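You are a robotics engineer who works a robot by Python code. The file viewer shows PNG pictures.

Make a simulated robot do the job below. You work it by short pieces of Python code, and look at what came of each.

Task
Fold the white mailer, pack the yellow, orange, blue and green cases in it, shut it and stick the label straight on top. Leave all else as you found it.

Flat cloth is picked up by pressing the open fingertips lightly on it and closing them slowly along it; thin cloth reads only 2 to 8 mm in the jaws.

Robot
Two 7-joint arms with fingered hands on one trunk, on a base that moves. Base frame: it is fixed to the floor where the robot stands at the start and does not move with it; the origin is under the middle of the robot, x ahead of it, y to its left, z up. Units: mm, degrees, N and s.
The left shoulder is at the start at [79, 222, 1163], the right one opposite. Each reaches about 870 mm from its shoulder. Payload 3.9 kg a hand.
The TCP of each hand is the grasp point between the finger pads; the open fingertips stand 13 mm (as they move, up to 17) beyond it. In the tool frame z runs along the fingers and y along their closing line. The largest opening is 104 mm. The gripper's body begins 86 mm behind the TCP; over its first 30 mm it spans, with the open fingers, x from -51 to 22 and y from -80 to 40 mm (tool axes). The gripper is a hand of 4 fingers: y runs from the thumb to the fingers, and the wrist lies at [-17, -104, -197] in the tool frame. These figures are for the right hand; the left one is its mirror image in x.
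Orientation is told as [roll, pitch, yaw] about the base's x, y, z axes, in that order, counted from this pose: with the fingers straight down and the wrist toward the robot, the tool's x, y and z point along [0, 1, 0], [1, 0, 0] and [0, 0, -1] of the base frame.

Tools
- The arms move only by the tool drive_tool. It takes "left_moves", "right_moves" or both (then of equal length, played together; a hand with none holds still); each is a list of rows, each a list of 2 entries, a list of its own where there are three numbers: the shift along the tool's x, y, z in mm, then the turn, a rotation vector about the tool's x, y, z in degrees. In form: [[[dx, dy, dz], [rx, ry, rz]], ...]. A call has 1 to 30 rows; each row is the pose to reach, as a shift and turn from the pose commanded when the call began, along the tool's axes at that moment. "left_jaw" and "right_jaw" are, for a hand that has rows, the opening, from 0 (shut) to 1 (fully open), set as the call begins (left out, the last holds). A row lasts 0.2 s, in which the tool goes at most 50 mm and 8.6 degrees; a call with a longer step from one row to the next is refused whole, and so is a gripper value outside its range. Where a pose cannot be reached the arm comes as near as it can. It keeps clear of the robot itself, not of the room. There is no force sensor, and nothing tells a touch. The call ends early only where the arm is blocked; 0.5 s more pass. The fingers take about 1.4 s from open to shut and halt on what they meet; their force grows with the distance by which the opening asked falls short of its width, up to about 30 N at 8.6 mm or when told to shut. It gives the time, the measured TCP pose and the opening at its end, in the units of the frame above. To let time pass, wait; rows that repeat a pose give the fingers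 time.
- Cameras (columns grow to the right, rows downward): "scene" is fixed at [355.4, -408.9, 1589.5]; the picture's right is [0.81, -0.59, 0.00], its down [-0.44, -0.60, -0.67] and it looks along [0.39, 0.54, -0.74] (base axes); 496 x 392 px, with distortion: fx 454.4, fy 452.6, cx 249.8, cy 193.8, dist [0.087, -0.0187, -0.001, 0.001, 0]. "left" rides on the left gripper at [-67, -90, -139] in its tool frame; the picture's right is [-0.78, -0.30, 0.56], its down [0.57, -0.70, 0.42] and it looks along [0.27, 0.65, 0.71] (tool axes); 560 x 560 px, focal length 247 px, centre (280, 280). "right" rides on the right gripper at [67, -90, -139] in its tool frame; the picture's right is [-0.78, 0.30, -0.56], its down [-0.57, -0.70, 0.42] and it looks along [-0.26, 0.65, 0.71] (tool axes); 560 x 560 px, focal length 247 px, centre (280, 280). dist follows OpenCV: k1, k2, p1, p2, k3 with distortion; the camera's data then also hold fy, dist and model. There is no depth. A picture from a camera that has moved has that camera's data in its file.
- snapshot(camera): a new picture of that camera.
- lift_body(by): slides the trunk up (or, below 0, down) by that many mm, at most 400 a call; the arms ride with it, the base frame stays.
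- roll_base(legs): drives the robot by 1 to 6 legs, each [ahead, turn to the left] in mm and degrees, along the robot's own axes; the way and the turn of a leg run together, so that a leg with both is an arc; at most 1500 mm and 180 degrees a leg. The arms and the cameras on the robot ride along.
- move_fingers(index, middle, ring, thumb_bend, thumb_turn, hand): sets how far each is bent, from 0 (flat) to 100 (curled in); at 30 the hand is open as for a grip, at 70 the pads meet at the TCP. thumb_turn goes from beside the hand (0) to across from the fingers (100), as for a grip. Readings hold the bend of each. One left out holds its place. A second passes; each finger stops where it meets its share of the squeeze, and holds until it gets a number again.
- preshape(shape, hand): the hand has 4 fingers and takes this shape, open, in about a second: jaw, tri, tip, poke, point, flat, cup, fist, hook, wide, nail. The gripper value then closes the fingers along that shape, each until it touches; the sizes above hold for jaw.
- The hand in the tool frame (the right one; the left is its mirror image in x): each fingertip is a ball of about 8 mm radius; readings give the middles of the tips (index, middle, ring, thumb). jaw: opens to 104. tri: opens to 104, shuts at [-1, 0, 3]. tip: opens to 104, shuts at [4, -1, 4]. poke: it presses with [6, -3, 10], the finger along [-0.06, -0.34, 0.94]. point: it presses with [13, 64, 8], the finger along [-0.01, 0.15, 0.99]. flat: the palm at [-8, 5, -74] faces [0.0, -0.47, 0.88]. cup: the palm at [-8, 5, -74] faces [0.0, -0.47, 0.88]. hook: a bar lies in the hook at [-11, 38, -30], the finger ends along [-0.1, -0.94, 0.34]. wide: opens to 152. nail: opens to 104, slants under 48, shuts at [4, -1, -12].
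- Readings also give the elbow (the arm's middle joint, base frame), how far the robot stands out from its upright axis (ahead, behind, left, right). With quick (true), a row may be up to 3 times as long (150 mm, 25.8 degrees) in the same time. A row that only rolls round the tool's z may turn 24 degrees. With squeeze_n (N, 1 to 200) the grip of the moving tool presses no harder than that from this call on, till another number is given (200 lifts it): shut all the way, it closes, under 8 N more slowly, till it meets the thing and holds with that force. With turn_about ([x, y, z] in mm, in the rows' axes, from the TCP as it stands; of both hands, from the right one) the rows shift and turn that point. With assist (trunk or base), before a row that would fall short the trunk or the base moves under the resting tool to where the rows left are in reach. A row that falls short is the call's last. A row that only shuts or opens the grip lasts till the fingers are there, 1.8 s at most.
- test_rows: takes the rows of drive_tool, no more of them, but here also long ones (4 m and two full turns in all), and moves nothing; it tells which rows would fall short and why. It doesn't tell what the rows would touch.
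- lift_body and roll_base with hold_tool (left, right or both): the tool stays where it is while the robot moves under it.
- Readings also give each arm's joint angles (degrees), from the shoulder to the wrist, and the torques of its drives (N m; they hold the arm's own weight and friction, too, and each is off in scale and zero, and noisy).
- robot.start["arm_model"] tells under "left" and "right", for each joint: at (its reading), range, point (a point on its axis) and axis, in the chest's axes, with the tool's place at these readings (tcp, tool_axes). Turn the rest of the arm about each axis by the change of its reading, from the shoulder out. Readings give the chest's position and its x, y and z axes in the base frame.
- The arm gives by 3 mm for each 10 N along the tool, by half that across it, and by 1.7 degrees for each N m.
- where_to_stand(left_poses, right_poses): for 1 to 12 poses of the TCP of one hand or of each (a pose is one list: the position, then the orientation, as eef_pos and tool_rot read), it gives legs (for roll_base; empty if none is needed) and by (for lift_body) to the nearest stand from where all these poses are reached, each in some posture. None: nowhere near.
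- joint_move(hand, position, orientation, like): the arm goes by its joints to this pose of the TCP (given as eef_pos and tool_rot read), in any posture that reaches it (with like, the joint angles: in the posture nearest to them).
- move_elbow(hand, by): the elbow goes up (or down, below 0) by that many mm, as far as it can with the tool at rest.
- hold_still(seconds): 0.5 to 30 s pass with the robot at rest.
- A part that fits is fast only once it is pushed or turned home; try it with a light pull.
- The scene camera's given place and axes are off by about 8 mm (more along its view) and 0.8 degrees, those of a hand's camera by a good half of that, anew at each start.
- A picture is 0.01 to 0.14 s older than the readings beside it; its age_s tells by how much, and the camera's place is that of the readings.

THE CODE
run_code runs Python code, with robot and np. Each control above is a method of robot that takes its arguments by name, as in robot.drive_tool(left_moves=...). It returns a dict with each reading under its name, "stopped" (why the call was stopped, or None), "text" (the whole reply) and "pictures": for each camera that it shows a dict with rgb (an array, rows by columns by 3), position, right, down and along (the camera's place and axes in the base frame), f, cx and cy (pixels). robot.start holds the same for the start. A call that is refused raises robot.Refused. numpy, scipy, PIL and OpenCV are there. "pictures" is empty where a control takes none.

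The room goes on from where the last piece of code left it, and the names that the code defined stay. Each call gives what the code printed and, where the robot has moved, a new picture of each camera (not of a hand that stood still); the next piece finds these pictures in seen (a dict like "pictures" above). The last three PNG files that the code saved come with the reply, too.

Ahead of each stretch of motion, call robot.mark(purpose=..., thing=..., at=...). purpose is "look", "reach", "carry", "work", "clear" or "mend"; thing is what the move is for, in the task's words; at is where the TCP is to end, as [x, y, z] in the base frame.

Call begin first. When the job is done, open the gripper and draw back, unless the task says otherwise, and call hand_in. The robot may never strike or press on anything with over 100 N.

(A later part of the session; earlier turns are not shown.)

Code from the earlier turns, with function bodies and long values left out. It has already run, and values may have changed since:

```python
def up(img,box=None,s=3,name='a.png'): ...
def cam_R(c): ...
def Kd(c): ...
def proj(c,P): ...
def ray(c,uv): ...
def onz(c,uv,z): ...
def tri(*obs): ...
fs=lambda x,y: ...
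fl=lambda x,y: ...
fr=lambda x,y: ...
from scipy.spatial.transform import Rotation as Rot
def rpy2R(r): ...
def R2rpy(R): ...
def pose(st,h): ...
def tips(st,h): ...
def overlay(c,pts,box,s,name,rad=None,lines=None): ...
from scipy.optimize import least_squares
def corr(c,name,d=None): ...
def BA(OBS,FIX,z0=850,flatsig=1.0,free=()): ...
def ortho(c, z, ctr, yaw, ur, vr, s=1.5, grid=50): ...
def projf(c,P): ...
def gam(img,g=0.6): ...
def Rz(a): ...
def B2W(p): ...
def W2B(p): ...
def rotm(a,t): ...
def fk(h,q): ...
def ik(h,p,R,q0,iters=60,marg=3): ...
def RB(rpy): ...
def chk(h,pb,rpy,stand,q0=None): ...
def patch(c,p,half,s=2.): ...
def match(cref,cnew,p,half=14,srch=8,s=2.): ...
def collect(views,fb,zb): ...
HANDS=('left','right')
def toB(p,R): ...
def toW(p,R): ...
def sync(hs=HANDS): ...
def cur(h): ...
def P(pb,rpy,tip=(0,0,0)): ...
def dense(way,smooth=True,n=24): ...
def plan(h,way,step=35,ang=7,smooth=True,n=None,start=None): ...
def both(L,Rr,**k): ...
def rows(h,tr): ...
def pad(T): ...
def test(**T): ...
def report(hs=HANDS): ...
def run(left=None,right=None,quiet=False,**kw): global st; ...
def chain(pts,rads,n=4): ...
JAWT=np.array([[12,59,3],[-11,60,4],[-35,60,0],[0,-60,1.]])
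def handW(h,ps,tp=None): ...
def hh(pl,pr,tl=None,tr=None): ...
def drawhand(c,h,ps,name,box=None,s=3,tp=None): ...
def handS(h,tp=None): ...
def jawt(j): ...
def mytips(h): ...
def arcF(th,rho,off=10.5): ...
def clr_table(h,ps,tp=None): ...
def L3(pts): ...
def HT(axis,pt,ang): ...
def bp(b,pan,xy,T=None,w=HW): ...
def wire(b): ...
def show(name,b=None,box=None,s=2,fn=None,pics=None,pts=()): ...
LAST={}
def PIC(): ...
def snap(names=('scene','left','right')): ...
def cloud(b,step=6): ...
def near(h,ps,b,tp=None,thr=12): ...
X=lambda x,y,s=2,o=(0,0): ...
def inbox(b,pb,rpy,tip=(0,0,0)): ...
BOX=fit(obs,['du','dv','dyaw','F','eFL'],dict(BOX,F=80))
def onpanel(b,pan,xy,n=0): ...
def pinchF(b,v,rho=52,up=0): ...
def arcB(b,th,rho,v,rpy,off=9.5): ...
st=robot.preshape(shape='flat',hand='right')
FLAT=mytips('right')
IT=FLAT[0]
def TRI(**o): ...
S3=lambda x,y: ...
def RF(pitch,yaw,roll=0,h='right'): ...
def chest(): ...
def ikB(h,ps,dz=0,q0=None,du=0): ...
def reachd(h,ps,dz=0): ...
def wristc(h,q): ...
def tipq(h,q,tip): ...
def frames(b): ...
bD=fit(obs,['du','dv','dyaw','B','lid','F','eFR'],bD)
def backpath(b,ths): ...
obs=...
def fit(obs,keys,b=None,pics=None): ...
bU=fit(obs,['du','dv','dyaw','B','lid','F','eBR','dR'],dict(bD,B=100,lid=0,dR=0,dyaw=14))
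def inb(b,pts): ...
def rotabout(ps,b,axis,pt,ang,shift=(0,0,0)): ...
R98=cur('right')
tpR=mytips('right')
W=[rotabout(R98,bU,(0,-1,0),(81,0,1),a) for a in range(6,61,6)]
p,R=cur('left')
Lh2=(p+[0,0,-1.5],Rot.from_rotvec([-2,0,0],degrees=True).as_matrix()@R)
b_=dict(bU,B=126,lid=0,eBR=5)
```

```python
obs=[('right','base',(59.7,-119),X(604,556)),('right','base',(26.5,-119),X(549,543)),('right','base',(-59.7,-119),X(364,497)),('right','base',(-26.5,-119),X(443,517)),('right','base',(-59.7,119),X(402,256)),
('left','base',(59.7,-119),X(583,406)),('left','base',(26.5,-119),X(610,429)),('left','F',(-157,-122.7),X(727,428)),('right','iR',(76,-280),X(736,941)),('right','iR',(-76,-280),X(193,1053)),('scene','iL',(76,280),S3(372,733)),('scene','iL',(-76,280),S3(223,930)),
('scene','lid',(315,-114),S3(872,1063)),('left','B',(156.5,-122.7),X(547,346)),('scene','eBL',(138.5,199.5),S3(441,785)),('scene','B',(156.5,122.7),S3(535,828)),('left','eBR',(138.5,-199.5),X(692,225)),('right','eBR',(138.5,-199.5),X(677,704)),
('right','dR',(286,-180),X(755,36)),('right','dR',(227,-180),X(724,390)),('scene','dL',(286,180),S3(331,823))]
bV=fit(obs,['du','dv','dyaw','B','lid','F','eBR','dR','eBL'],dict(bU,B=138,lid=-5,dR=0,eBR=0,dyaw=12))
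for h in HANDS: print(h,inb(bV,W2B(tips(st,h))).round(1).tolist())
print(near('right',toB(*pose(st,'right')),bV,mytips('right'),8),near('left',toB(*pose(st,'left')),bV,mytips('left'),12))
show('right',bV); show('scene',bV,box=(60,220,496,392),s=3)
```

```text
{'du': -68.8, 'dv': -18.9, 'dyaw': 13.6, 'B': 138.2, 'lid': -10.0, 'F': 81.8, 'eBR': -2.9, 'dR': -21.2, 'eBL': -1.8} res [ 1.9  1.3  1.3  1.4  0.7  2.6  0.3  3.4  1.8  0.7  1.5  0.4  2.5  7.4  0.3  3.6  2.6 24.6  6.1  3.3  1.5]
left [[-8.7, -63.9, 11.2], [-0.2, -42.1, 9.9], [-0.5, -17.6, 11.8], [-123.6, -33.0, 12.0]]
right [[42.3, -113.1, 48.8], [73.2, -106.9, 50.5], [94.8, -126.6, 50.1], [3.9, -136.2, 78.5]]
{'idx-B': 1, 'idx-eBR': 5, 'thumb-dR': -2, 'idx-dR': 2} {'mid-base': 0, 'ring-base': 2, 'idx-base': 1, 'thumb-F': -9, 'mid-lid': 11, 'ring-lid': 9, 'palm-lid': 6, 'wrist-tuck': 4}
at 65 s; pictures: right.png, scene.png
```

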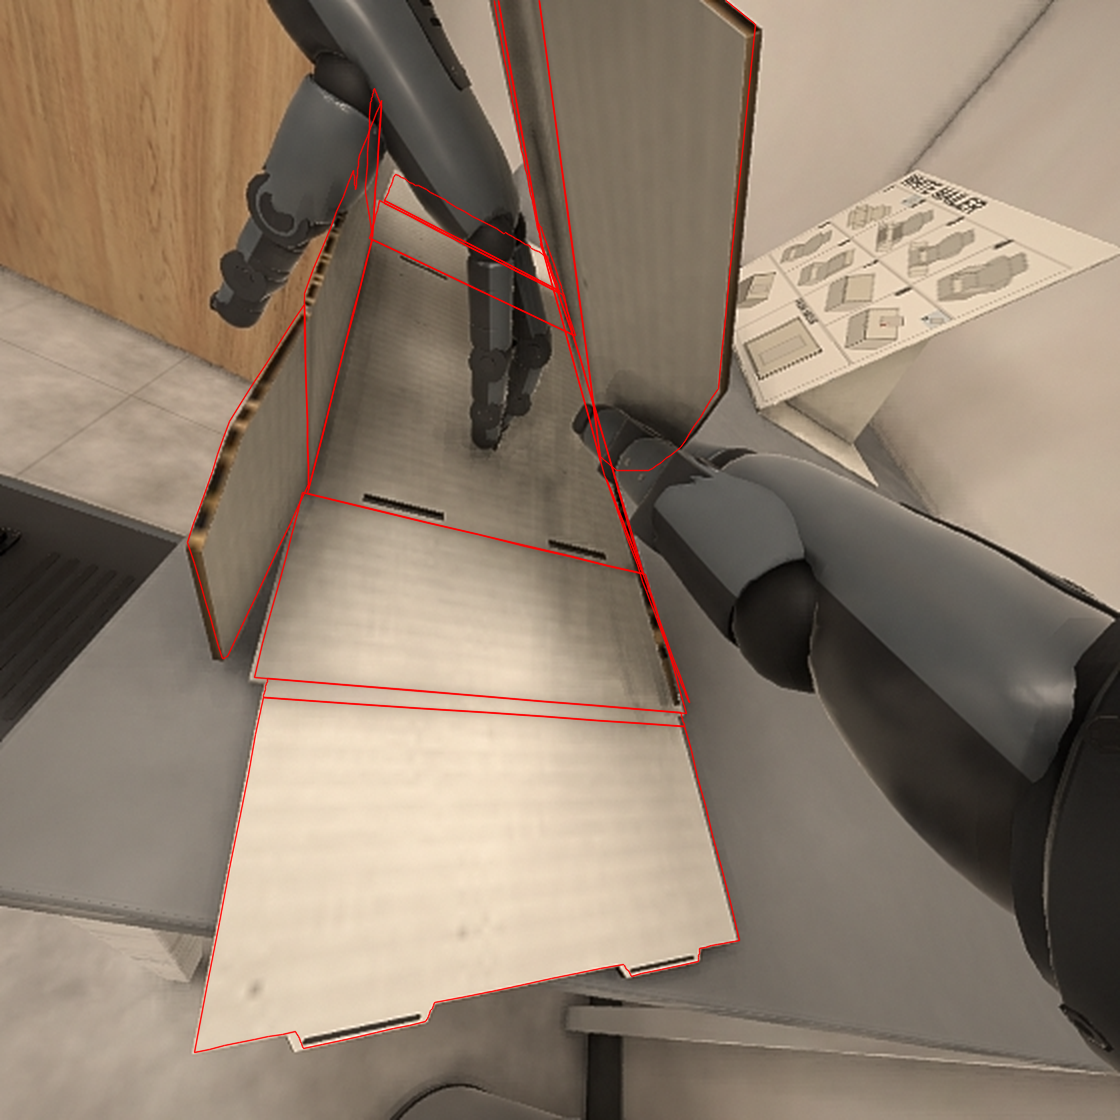

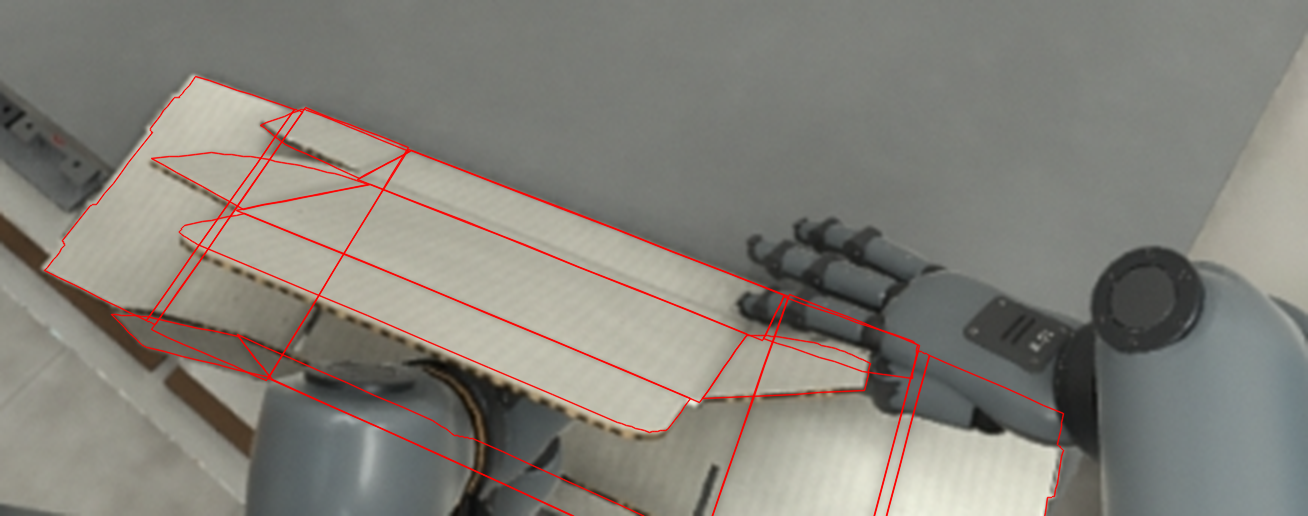

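```python
Rb=frames(bV)['base'][:3,:3]
p,R=cur('right'); run(right=plan('right',[(p+Rb@np.array([-6,1,-12.]),R)],step=4))
print(st['right_fingertips'],st['right_joint torques'],st['left_joint torques'])
snap(); b_=dict(bV,B=146,lid=-20); show('left',b_); show('scene',b_,box=(60,220,496,392),s=3); show('right',b_)
```

```text
right tcp [  -9.4 -206.4    7.7] rpy [ 8.3 -7.3 78.4] err [ 2.1 -2.9  4.3] [ 1.4 -0.1 -0.7] w 96.1 q [  8.  46. -19.  97.  88. -72. -62.] elb [-330. -406.  256.]
    tips [[-3.5, -114.9, 45.4], [24.9, -108.3, 38.1], [50.4, -122.4, 37.6], [-30.4, -151.1, 64.7]] bend [0.0, 0.0, 1.0, 33.0, 1.0]
[[16.3, 94.8, -23.8], [-11.1, 106.0, -18.9], [-38.6, 97.3, -23.5], [38.7, 56.7, -45.1]] [5.48, 6.59, 2.27, 5.65, -0.15, -1.32, -0.17] [-1.39, -4.48, -1.17, 1.63, 3.41, -0.43, 0.0]
at 66 s; pictures: scene, right, left, left.png, scene.png, right.png
```

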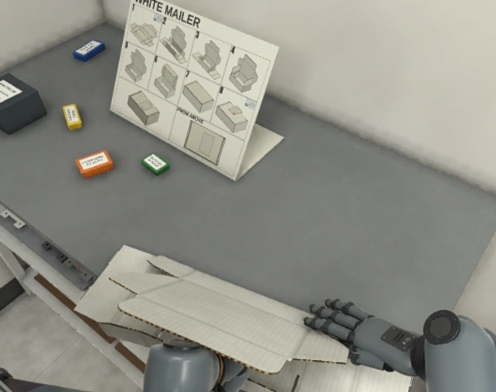

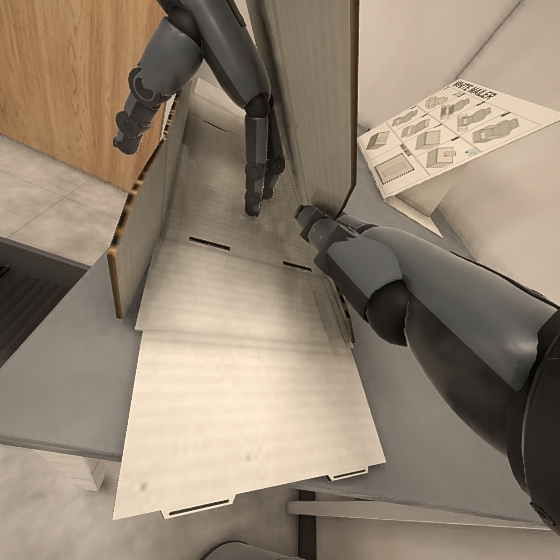

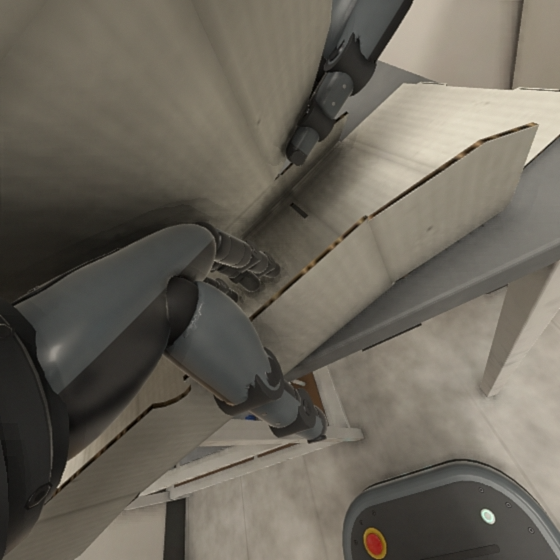

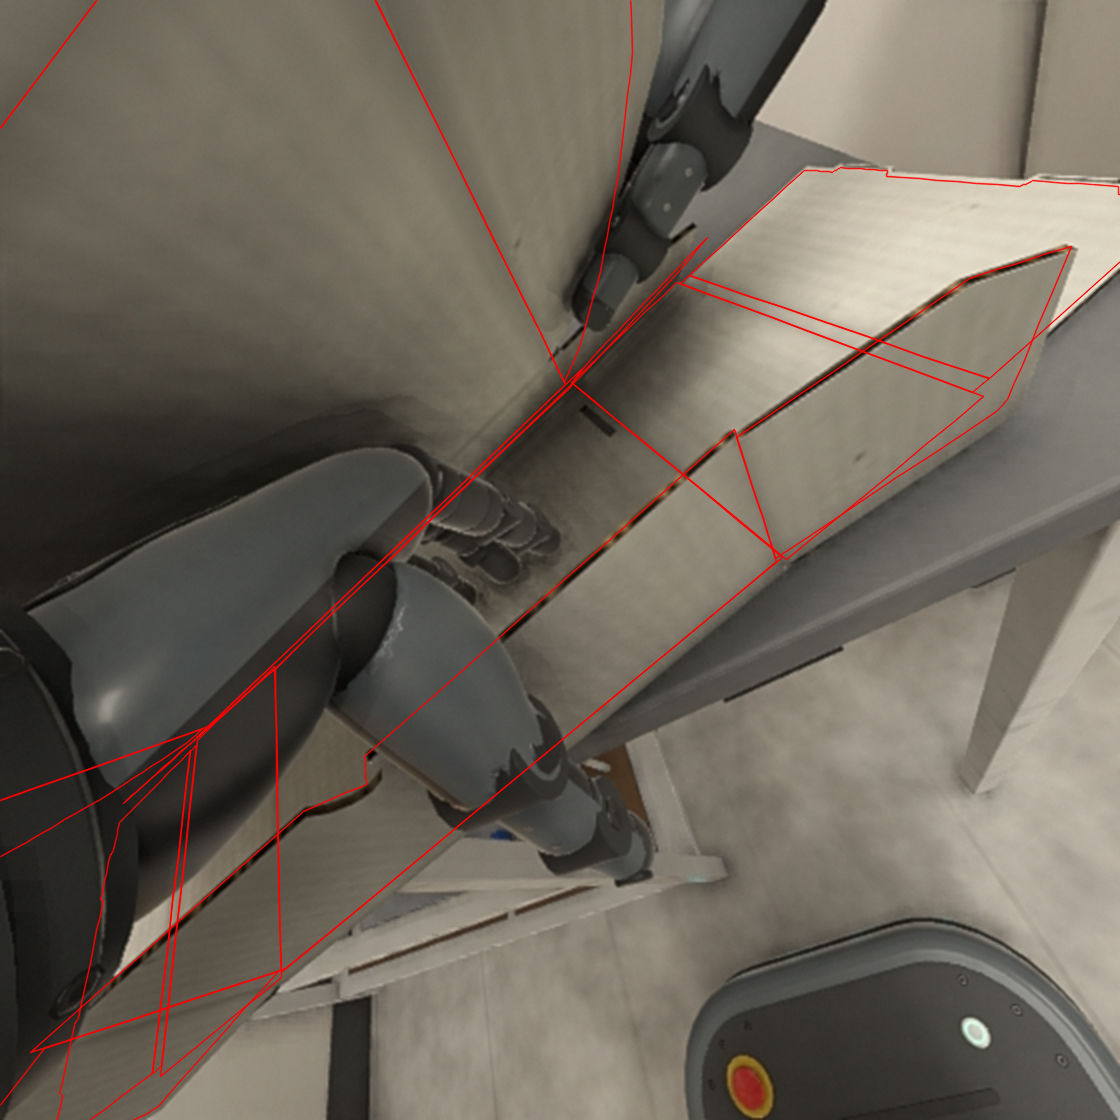

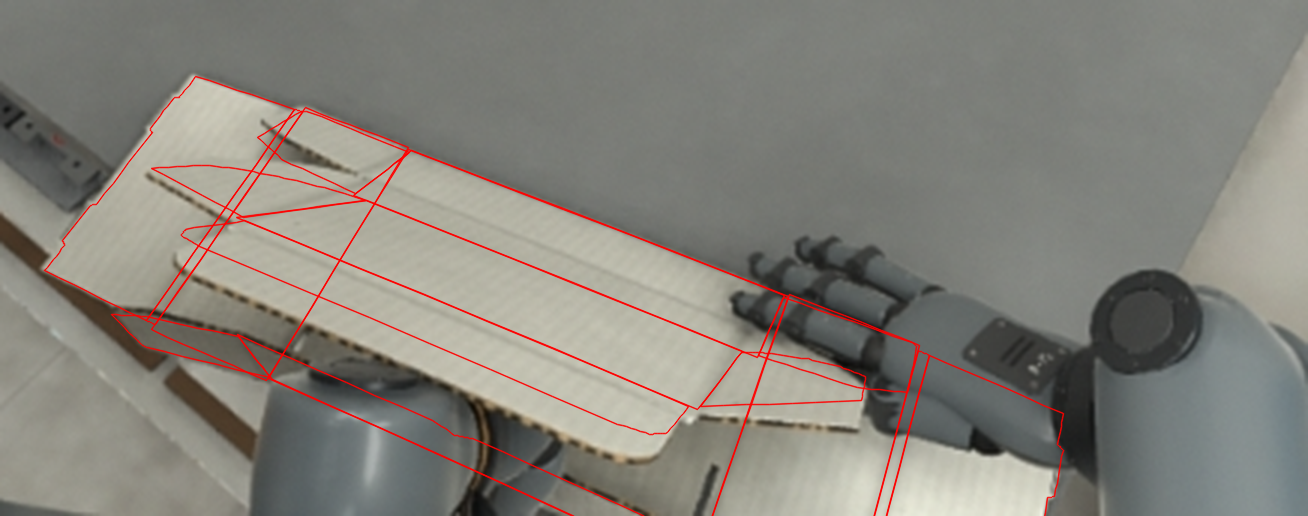

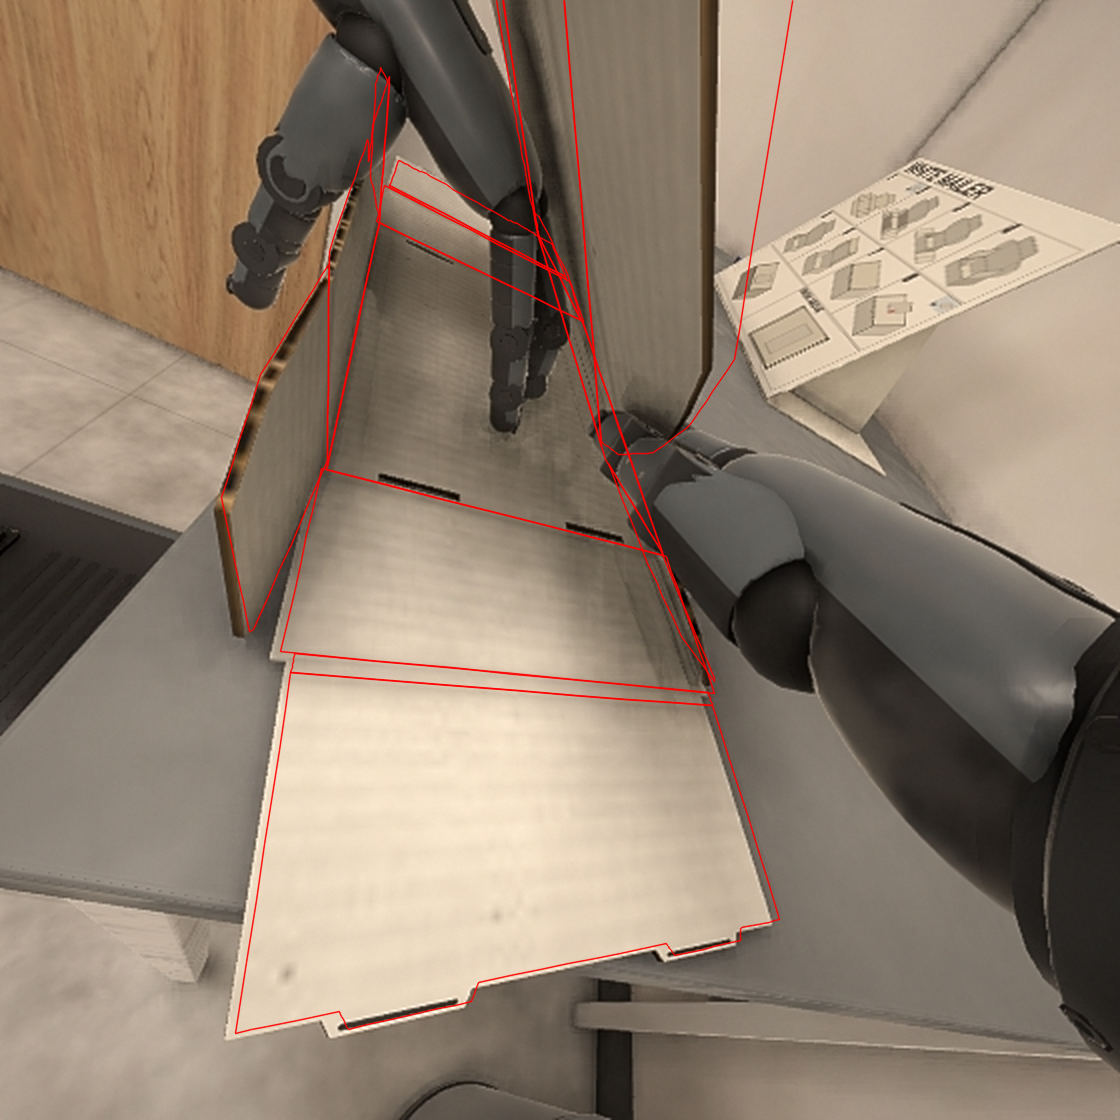

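```python
p,R=cur('right'); run(right=plan('right',[(p+Rb@np.array([-5,2,-13.]),R)],step=4))
print(st['right_fingertips'],st['right_joint torques'],st['left_joint torques'])
snap(); b_=dict(bV,B=146,lid=-18); show('left',b_); show('scene',b_,box=(60,220,496,392),s=3)
```

```text
right tcp [ -12.4 -205.3   -1.1] rpy [ 8.6 -8.3 77.6] err [ 4.4 -2.6  8.5] [ 2.4 -0.  -1.4] w 0.0 q [  7.  45. -19.  96.  89. -71. -63.] elb [-335. -403.  250.]
    tips [[-3.8, -111.8, 44.9], [23.2, -108.3, 31.1], [48.5, -122.7, 30.2], [-35.5, -151.1, 59.0]] bend [0.0, 0.0, 1.0, 33.0, 0.0]
[[16.4, 98.8, -30.0], [-11.1, 106.0, -18.9], [-38.6, 97.3, -23.5], [41.7, 56.1, -46.8]] [3.2, 5.92, -0.58, 4.07, -0.77, -2.92, -0.55] [-2.7, -4.57, -1.66, 1.68, 3.78, -0.58, 0.06]
at 69 s; pictures: scene, right, left.png, scene.png
```

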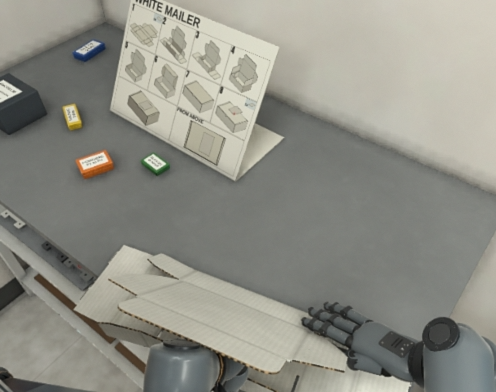

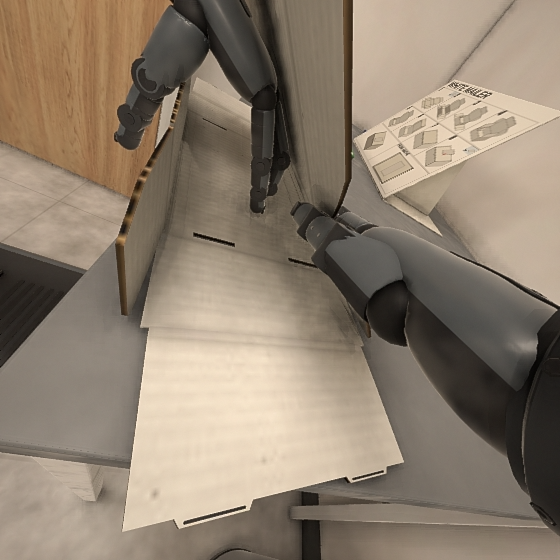

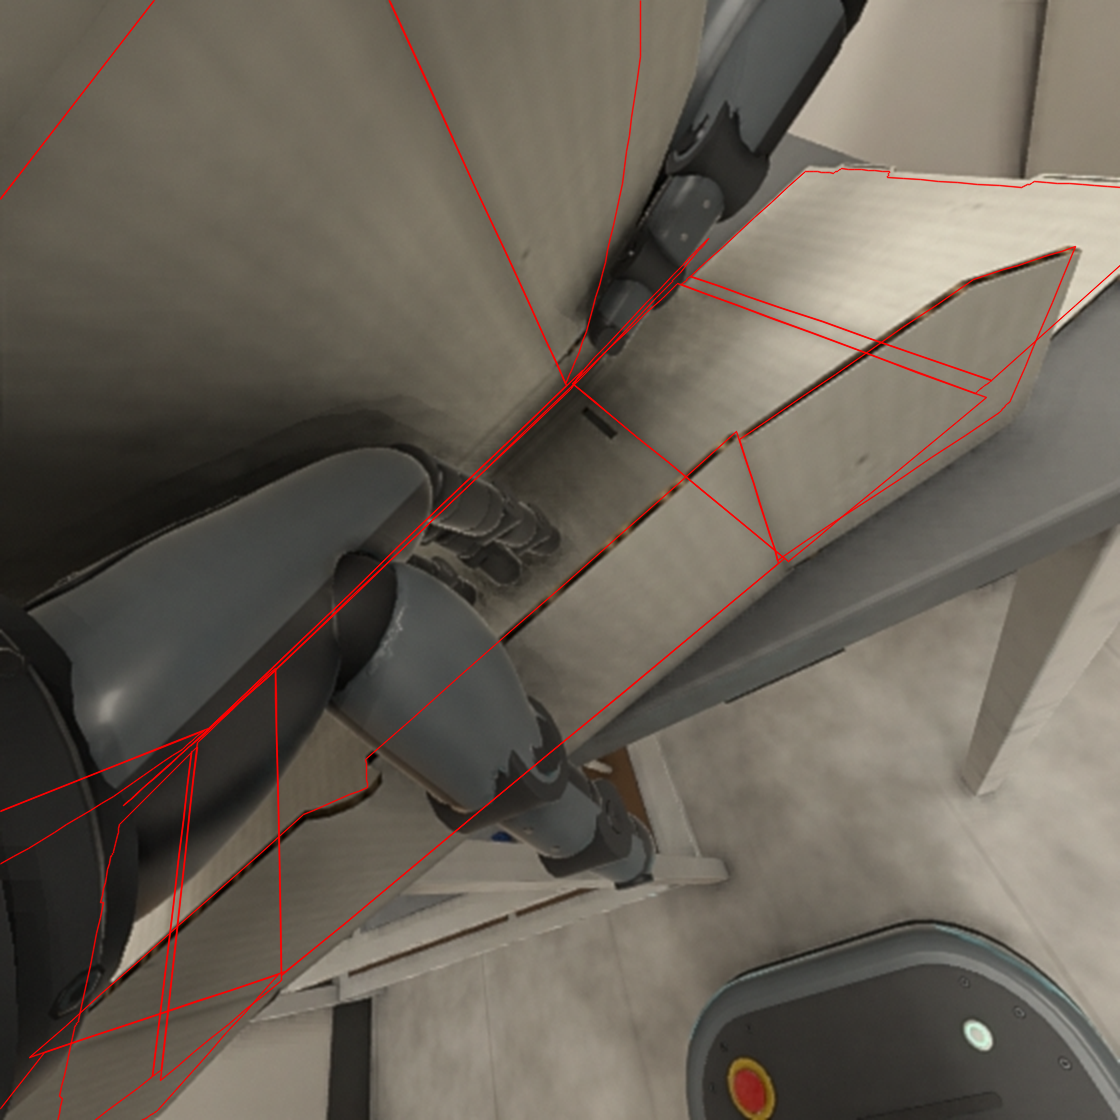

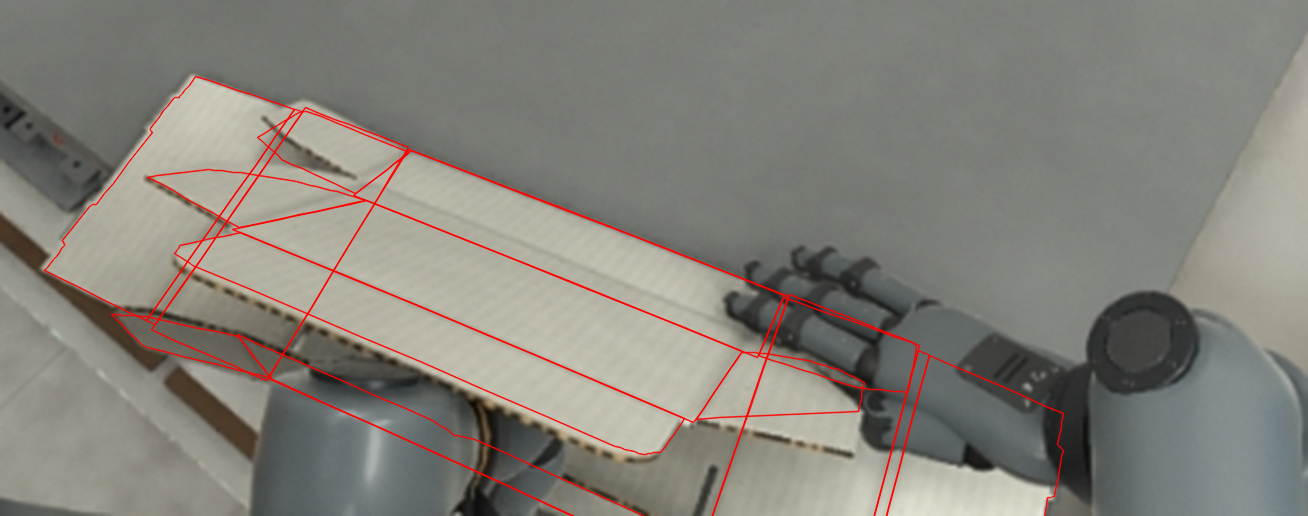

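```python
bV=dict(bV,du=-70,B=141)
def arcB2(th,rho,v,R): return arcB(bV,th,rho,v,R)
Rn=frames(bV)['base'][:3,:3].T@cur('right')[1]
way=[arcB2(135,62,-110,Rn),arcB2(115,64,-112,RF(0,84,38)),arcB2(95,66,-116,RF(0,84,42)),arcB2(76,68,-126,RF(0,82,38)),arcB2(62,68,-165,RF(0,80,25)),inbox(bV,(128,-215,72),RF(0,76,5),IT)]
print([reachd('right',w) for w in way])
for th,w in zip((135,115,95,76,73,73),way): print(near('right',w,dict(bV,B=th,lid=0,dR=0),FLAT,5))
TR=plan('right',way,step=16)
t=robot.test_rows(right_moves=rows('right',TR)); print(t['text'][:200])
if 'every row' in t['text']:
    robot.mark(purpose='clear',thing='white mailer, back wall',at=B2W(way[-1][0]).tolist())
    run(right=TR)
    snap(); b_=dict(bV,B=73,lid=-3,dR=0); show('left',b_); show('scene',b_,s=3); show('right',b_)
```

```text
[505, 568, 588, 603, 618, 611]
{'idx-B': 1, 'thumb-dR': -9}
{'idx-B': 1, 'idx-eBR': 5, 'thumb-dR': -4}
{'idx-B': 1, 'idx-lid': 5, 'idx-eBR': 2, 'thumb-dR': -2, 'idx-dR': 5}
{'idx-B': 1, 'idx-eBR': 0, 'idx-dR': -1}
{}
{}
every row is in reach
right fingertips at the last pose, as now bent (base frame): [[759.0, -246.0, 924.0], [784.0, -230.0, 916.0], [813.0, -233.0, 919.0], [746.0, -291.0, 947.0]]
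right tcp [ 114.3 -295.7   44.8] rpy [ 4.2 -0.1 87.2] err [-1.3 -2.2 -1.9] [ 0.2 -0.1  0.2] w 95.8 q [ 37.  42. -24.  59.  88. -86. -81.] elb [-204. -366.  305.]
    tips [[105.5, -200.2, 70.2], [132.0, -190.5, 63.0], [159.3, -200.6, 65.6], [79.4, -237.8, 95.3]] bend [1.0, 0.0, 1.0, 70.0, 0.0]
at 75 s; pictures: scene, right, left, left.png, scene.png, right.png
```

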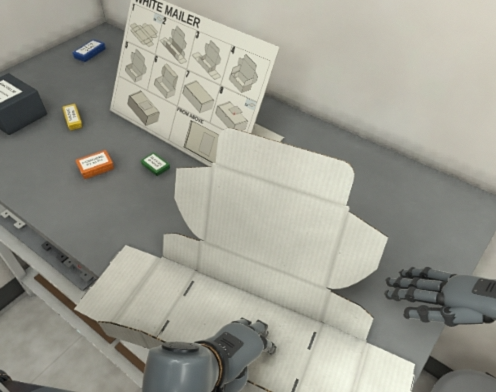

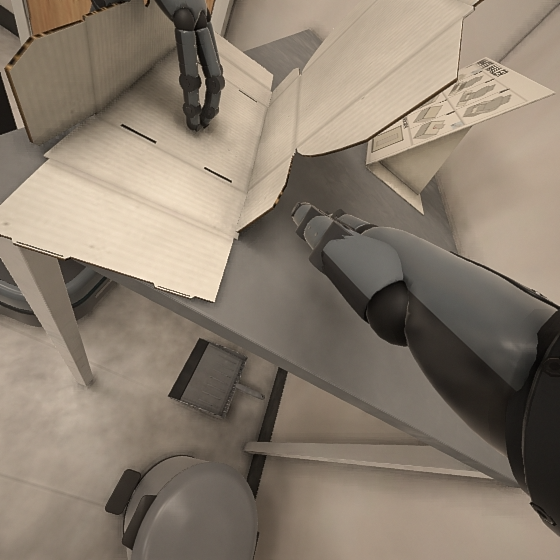

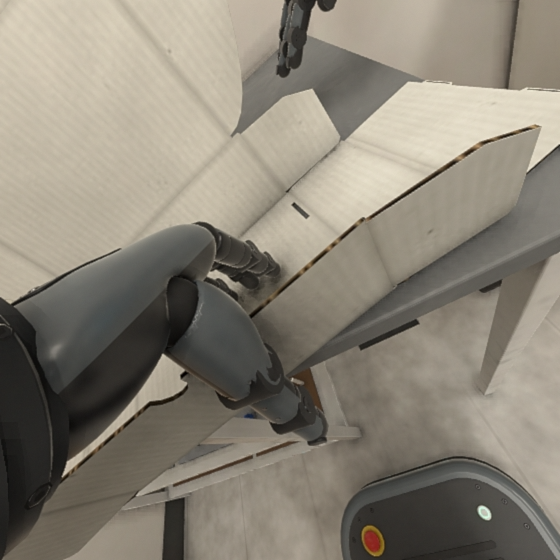

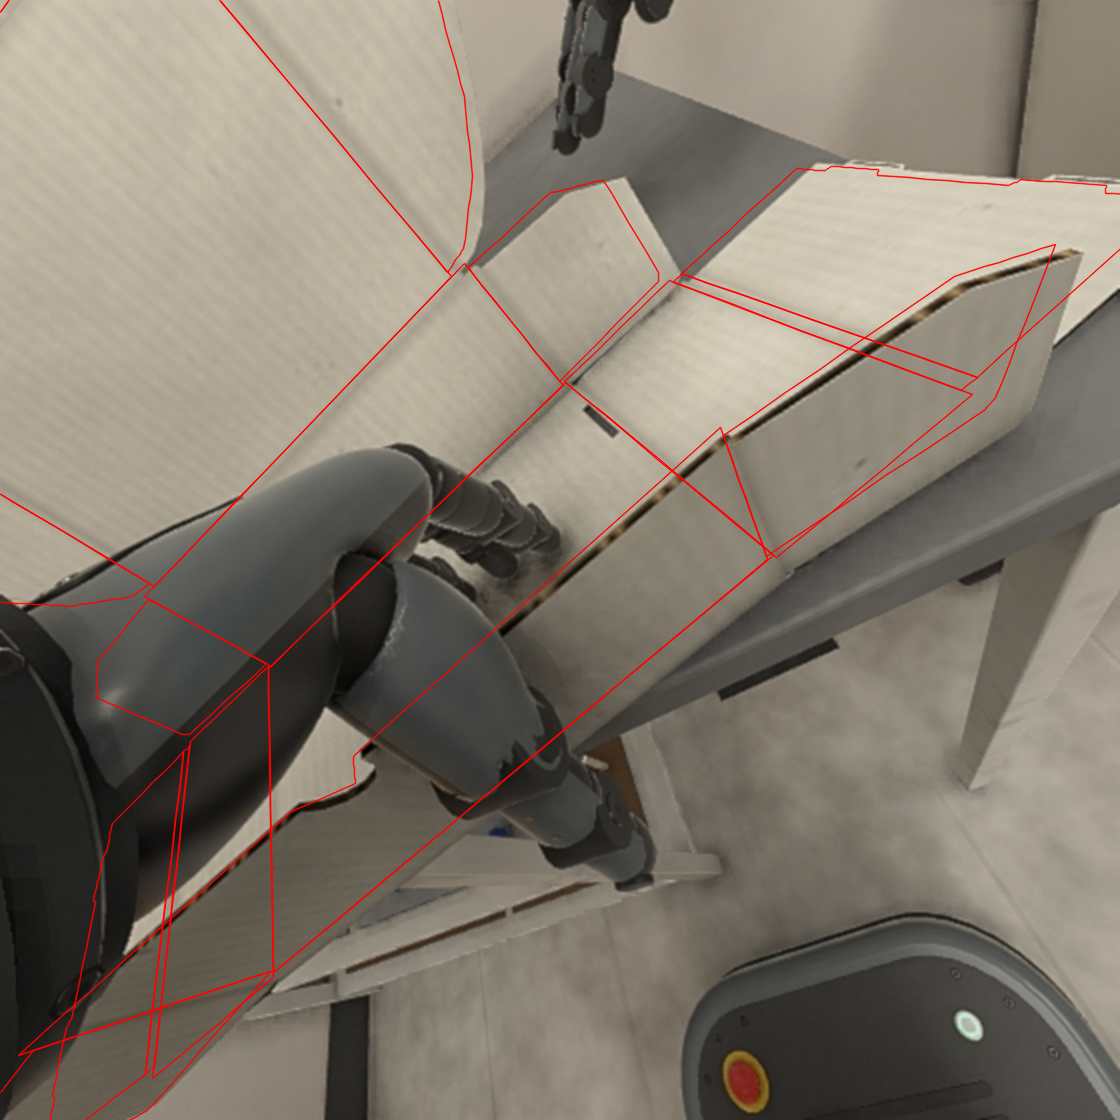

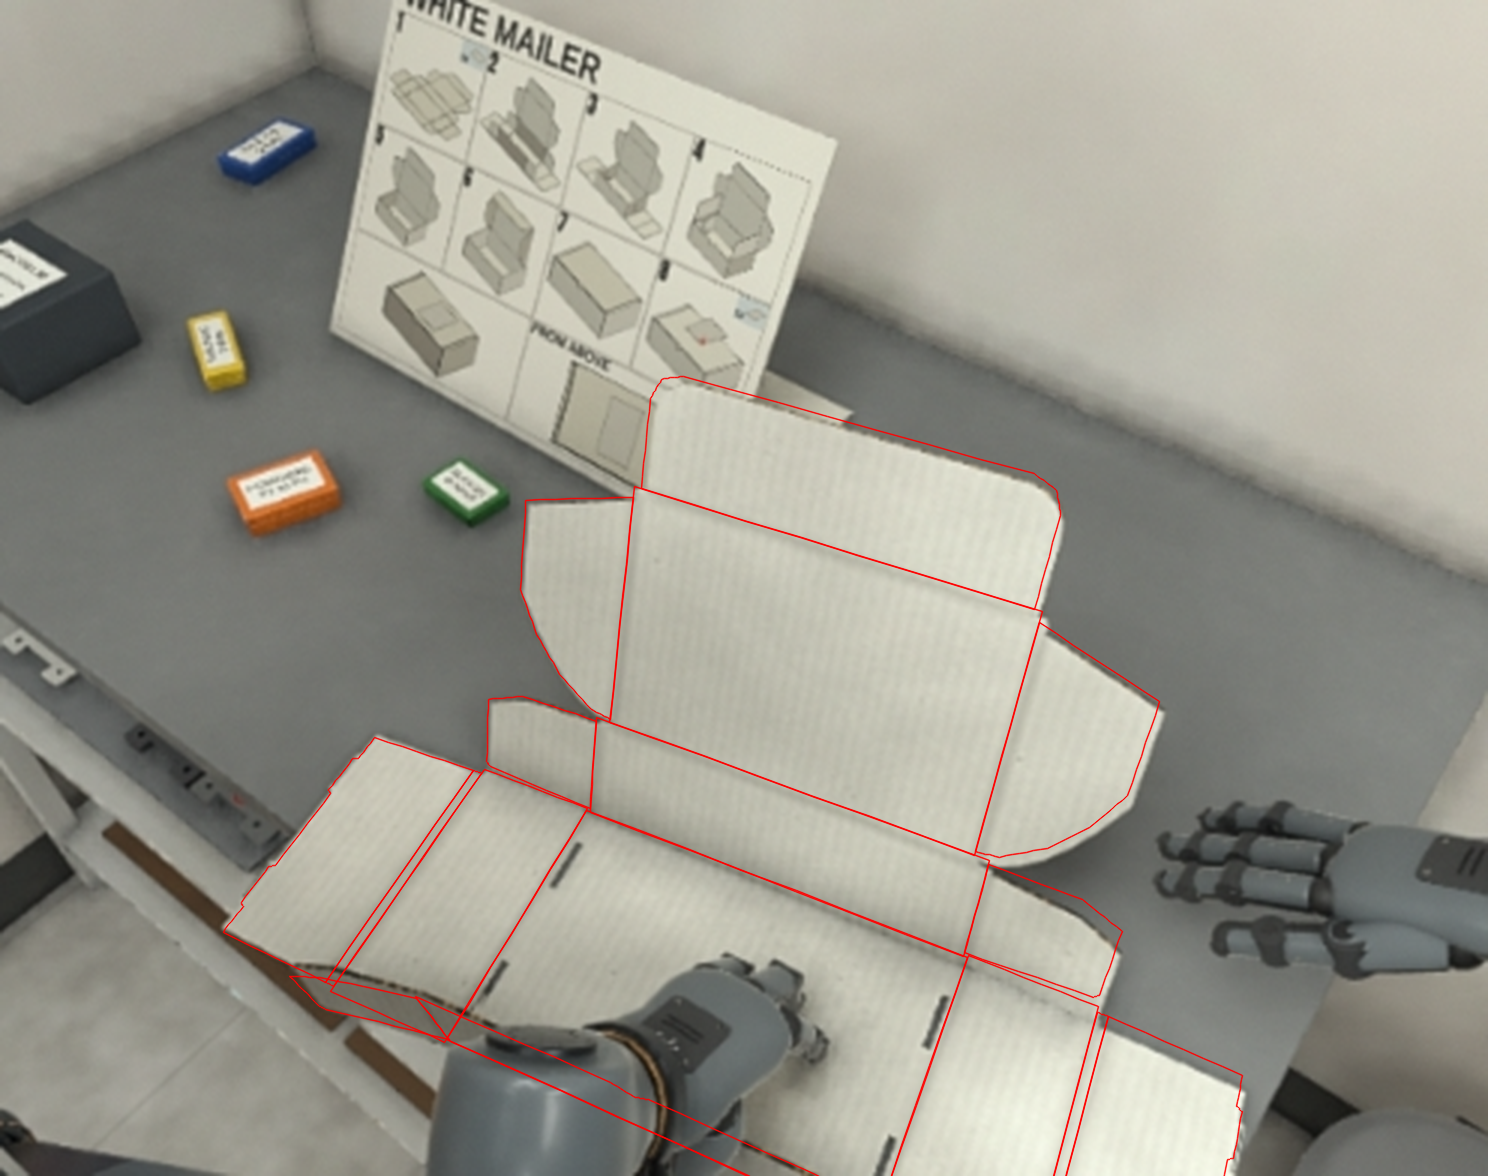

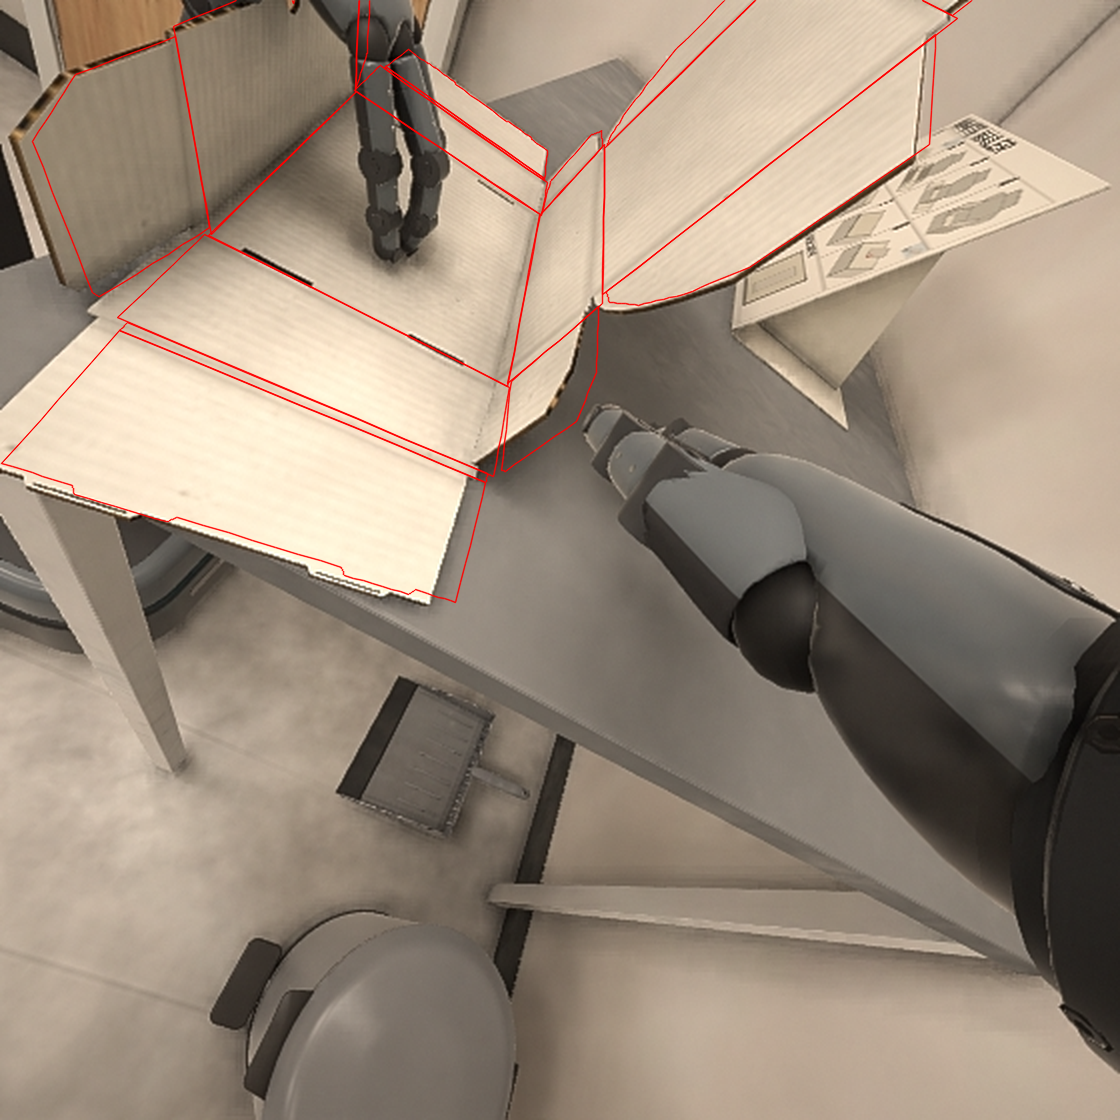

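```python
obs=[('right','base',(59.7,-119),X(463,363)),('right','base',(26.5,-119),X(408,335)),('right','base',(-59.7,-119),X(244,250)),('right','base',(-26.5,-119),X(312,284)),('right','base',(59.7,119),X(514,204)),
('left','base',(59.7,-119),X(586,408)),('left','base',(26.5,-119),X(615,433)),('left','F',(-157,-122.7),X(729,435)),('right','iR',(76,-280),X(430,603)),('scene','iL',(76,280),S3(373,734)),('scene','iL',(-76,280),S3(222,930)),('scene','base',(59.7,-119),S3(944,996)),('scene','base',(59.7,119),S3(578,844)),
('scene','lid',(315,-114),S3(1047,619)),('scene','lid',(315,114),S3(634,489)),('left','B',(156.5,-122.7),X(472,268)),('right','B',(156.5,-122.7),X(595,299)),('scene','eBL',(138.5,199.5),S3(490,702)),('left','eBR',(138.5,-199.5),X(624,178)),('right','eBR',(138.5,-199.5),X(552,412)),('scene','eBR',(138.5,-199.5),S3(1121,958)),
('right','dR',(286,-180),X(925,42)),('right','dR',(227,-180),X(914,156)),('left','eFR',(-138.5,-199.5),X(1080,252)),('right','eFR',(-138.5,-199.5),X(12,138))]
BOX=fit(obs,['du','dv','dyaw','B','lid','F','eBR','dR','eBL','eFR'],dict(bV,B=73,lid=-3,dR=0,eBR=5))
IDX,MID,RING=JAWT[0],JAWT[1],JAWT[2]
def padR(b,u,v,w,tip,yaw=90,pitch=0): return inbox(b,(u,v,w),(0,pitch,yaw),tip)
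backear=[padR(BOX,u,v,30,RING) for u,v in [(156,-186),(119,-177),(86,-162),(56,-146),(37,-129),(38,-103),(58,-80)]]
backout=[padR(BOX,u,v,30,RING) for u,v in [(38,-103),(32,-135),(25,-175),(-10,-215),(-70,-222)]]
frontear=[padR(BOX,u,v,30,IDX) for u,v in [(-150,-214),(-155,-186),(-116,-176),(-83,-162),(-56,-146),(-42,-129),(-38,-103),(-53,-80)]]
Lh=inbox(BOX,(-73,40,4.5),(1.5,2,0))
for e,w in zip((0,30,55,75,90,120,150),backear): print(e,near('right',w,dict(BOX,eBR=e),None,8),hh(Lh,w)[0],reachd('right',w))
for w in backout: print('o',near('right',w,dict(BOX,eBR=80),None,8))
for e,w in zip((-7,-7,28,55,75,90,120,150),frontear): print(e,near('right',w,dict(BOX,eBR=80,eFR=e),None,8),hh(Lh,w)[0],reachd('right',w))
test(left=[Lh],right=backear+backout+frontear)
```

```text
{'du': -74.5, 'dv': -21.3, 'dyaw': 12.5, 'B': 72.7, 'lid': -14.2, 'F': 84.4, 'eBR': 1.3, 'dR': 41.3, 'eBL': -1.1, 'eFR': -5.8} res [  1.7   2.    2.1   1.5   1.1   1.6   1.    0.3   1.7   2.1   0.5   0.7   0.7   6.7  10.8   3.6   2.    0.2   3.    1.    1.8   6.5 100.1   3.4   5.2]
0 {'idx-eBR': -1} 231.6 595
30 {'idx-eBR': -4} 206.7 561
55 {'idx-eBR': -6} 181.2 528
75 {'mid-eBR': 0, 'ring-eBR': 3, 'idx-eBR': -3} 158.8 498
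90 {'mid-eBR': -2, 'ring-eBR': -3} 139.7 476
120 {'ring-eBR': -1} 114.0 468
150 {'ring-eBR': -3} 94.7 477
o {'mid-eBR': 5, 'ring-eBR': 2}
o {'mid-eBR': -6, 'ring-eBR': -7}
o {}
o {}
o {}
-7 {'ring-eFR': 6} 175.7 421
-7 {'ring-eFR': 2} 150.2 401
28 {'ring-eFR': -1} 148.1 419
55 {'ring-eFR': -6} 149.0 434
75 {'mid-eFR': 0, 'ring-eFR': -6, 'idx-eFR': 7} 151.5 446
90 {'ring-eBR': 1, 'mid-eFR': -3, 'ring-eFR': 4, 'idx-eFR': -2} 137.3 449
120 {'mid-eFR': 8, 'idx-eFR': -3} 111.4 443
150 {'idx-eFR': -3} 88.7 424
every row is in reach
left fingertips at the last pose, as now bent (base frame): [[511.0, -106.0, 852.0], [505.0, -83.0, 852.0], [489.0, -64.0, 856.0], [400.0, -153.0, 858.0]]
right fingertips at the last pose, as now bent (base frame): [[508.0, -193.0, 909.0], [527.0, -171.0, 904.0], [556.0, -165.0, 909.0], [505.0, -239.0, 932.0]]
at 75 s; pictures: scene
```

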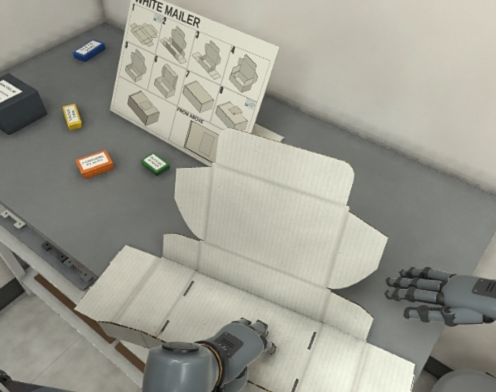

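```python
BOX.update(lid=-3,dR=0,F=80)
st=robot.preshape(shape='jaw',hand='right')
Lw=[inbox(BOX,(-78,-40,30),(0,1,-4)),inbox(BOX,(-82,-20,42),(0,1,0)),inbox(BOX,(-82,32,42),(1,1,0)),inbox(BOX,(-78,40,22),(1.5,2,0)),Lh]
T=both(Lw,[padR(BOX,162,-196,32,RING)],step=14)
print([near('left',w,BOX,None,3) for w in T['left']])
robot.mark(purpose='reach',thing='white mailer, back right ear',at=B2W(T['right'][-1][0]).tolist())
run(**T); print(st['left_joint torques'])
snap(); show('left',BOX); show('right',BOX)
```

```text
[{'mid-base': -7, 'ring-base': -4, 'idx-base': -6, 'thumb-F': -12}, {'thumb-F': -4}, {}, {}, {}, {}, {}, {}, {}, {}, {'mid-base': -4, 'ring-base': 0, 'idx-base': -4, 'thumb-F': -4}, {'mid-base': -7, 'ring-base': -7, 'idx-base': -7, 'thumb-F': -11}]
left tcp [-156.5    2.    13.6] rpy [ 1.4  0.  12.4] err [-2.1  0.1  9.1] [ 0.3 -2.  -0.2] w 93.5 q [-12.  12. -66. 111. -42. -86.  73.] elb [-460.  270.  172.]
    tips [[-96.4, 3.1, 11.0], [-103.2, 25.3, 9.7], [-105.7, 49.1, 14.2], [-214.6, -11.4, 12.4]] bend [31.0, 32.0, 30.0, 35.0, 98.0]
right tcp [ 103.7 -247.6   32.2] rpy [ -0.2   0.  102.6] err [-1.2 -4.   0.2] [ 0.  -0.2  0. ] w 103.2 q [ 37.  39. -27.  64.  87. -88. -90.] elb [-198. -355.  297.]
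    tips [[80.4, -193.3, 29.1], [101.1, -186.0, 28.3], [124.2, -181.4, 32.3], [117.1, -305.9, 31.0]] bend [31.0, 30.0, 30.0, 29.0, 98.0]
[-0.32, -2.01, 0.97, 2.34, 1.29, 0.03, 0.06]
at 80 s; pictures: scene, right, left, left.png, right.png
```

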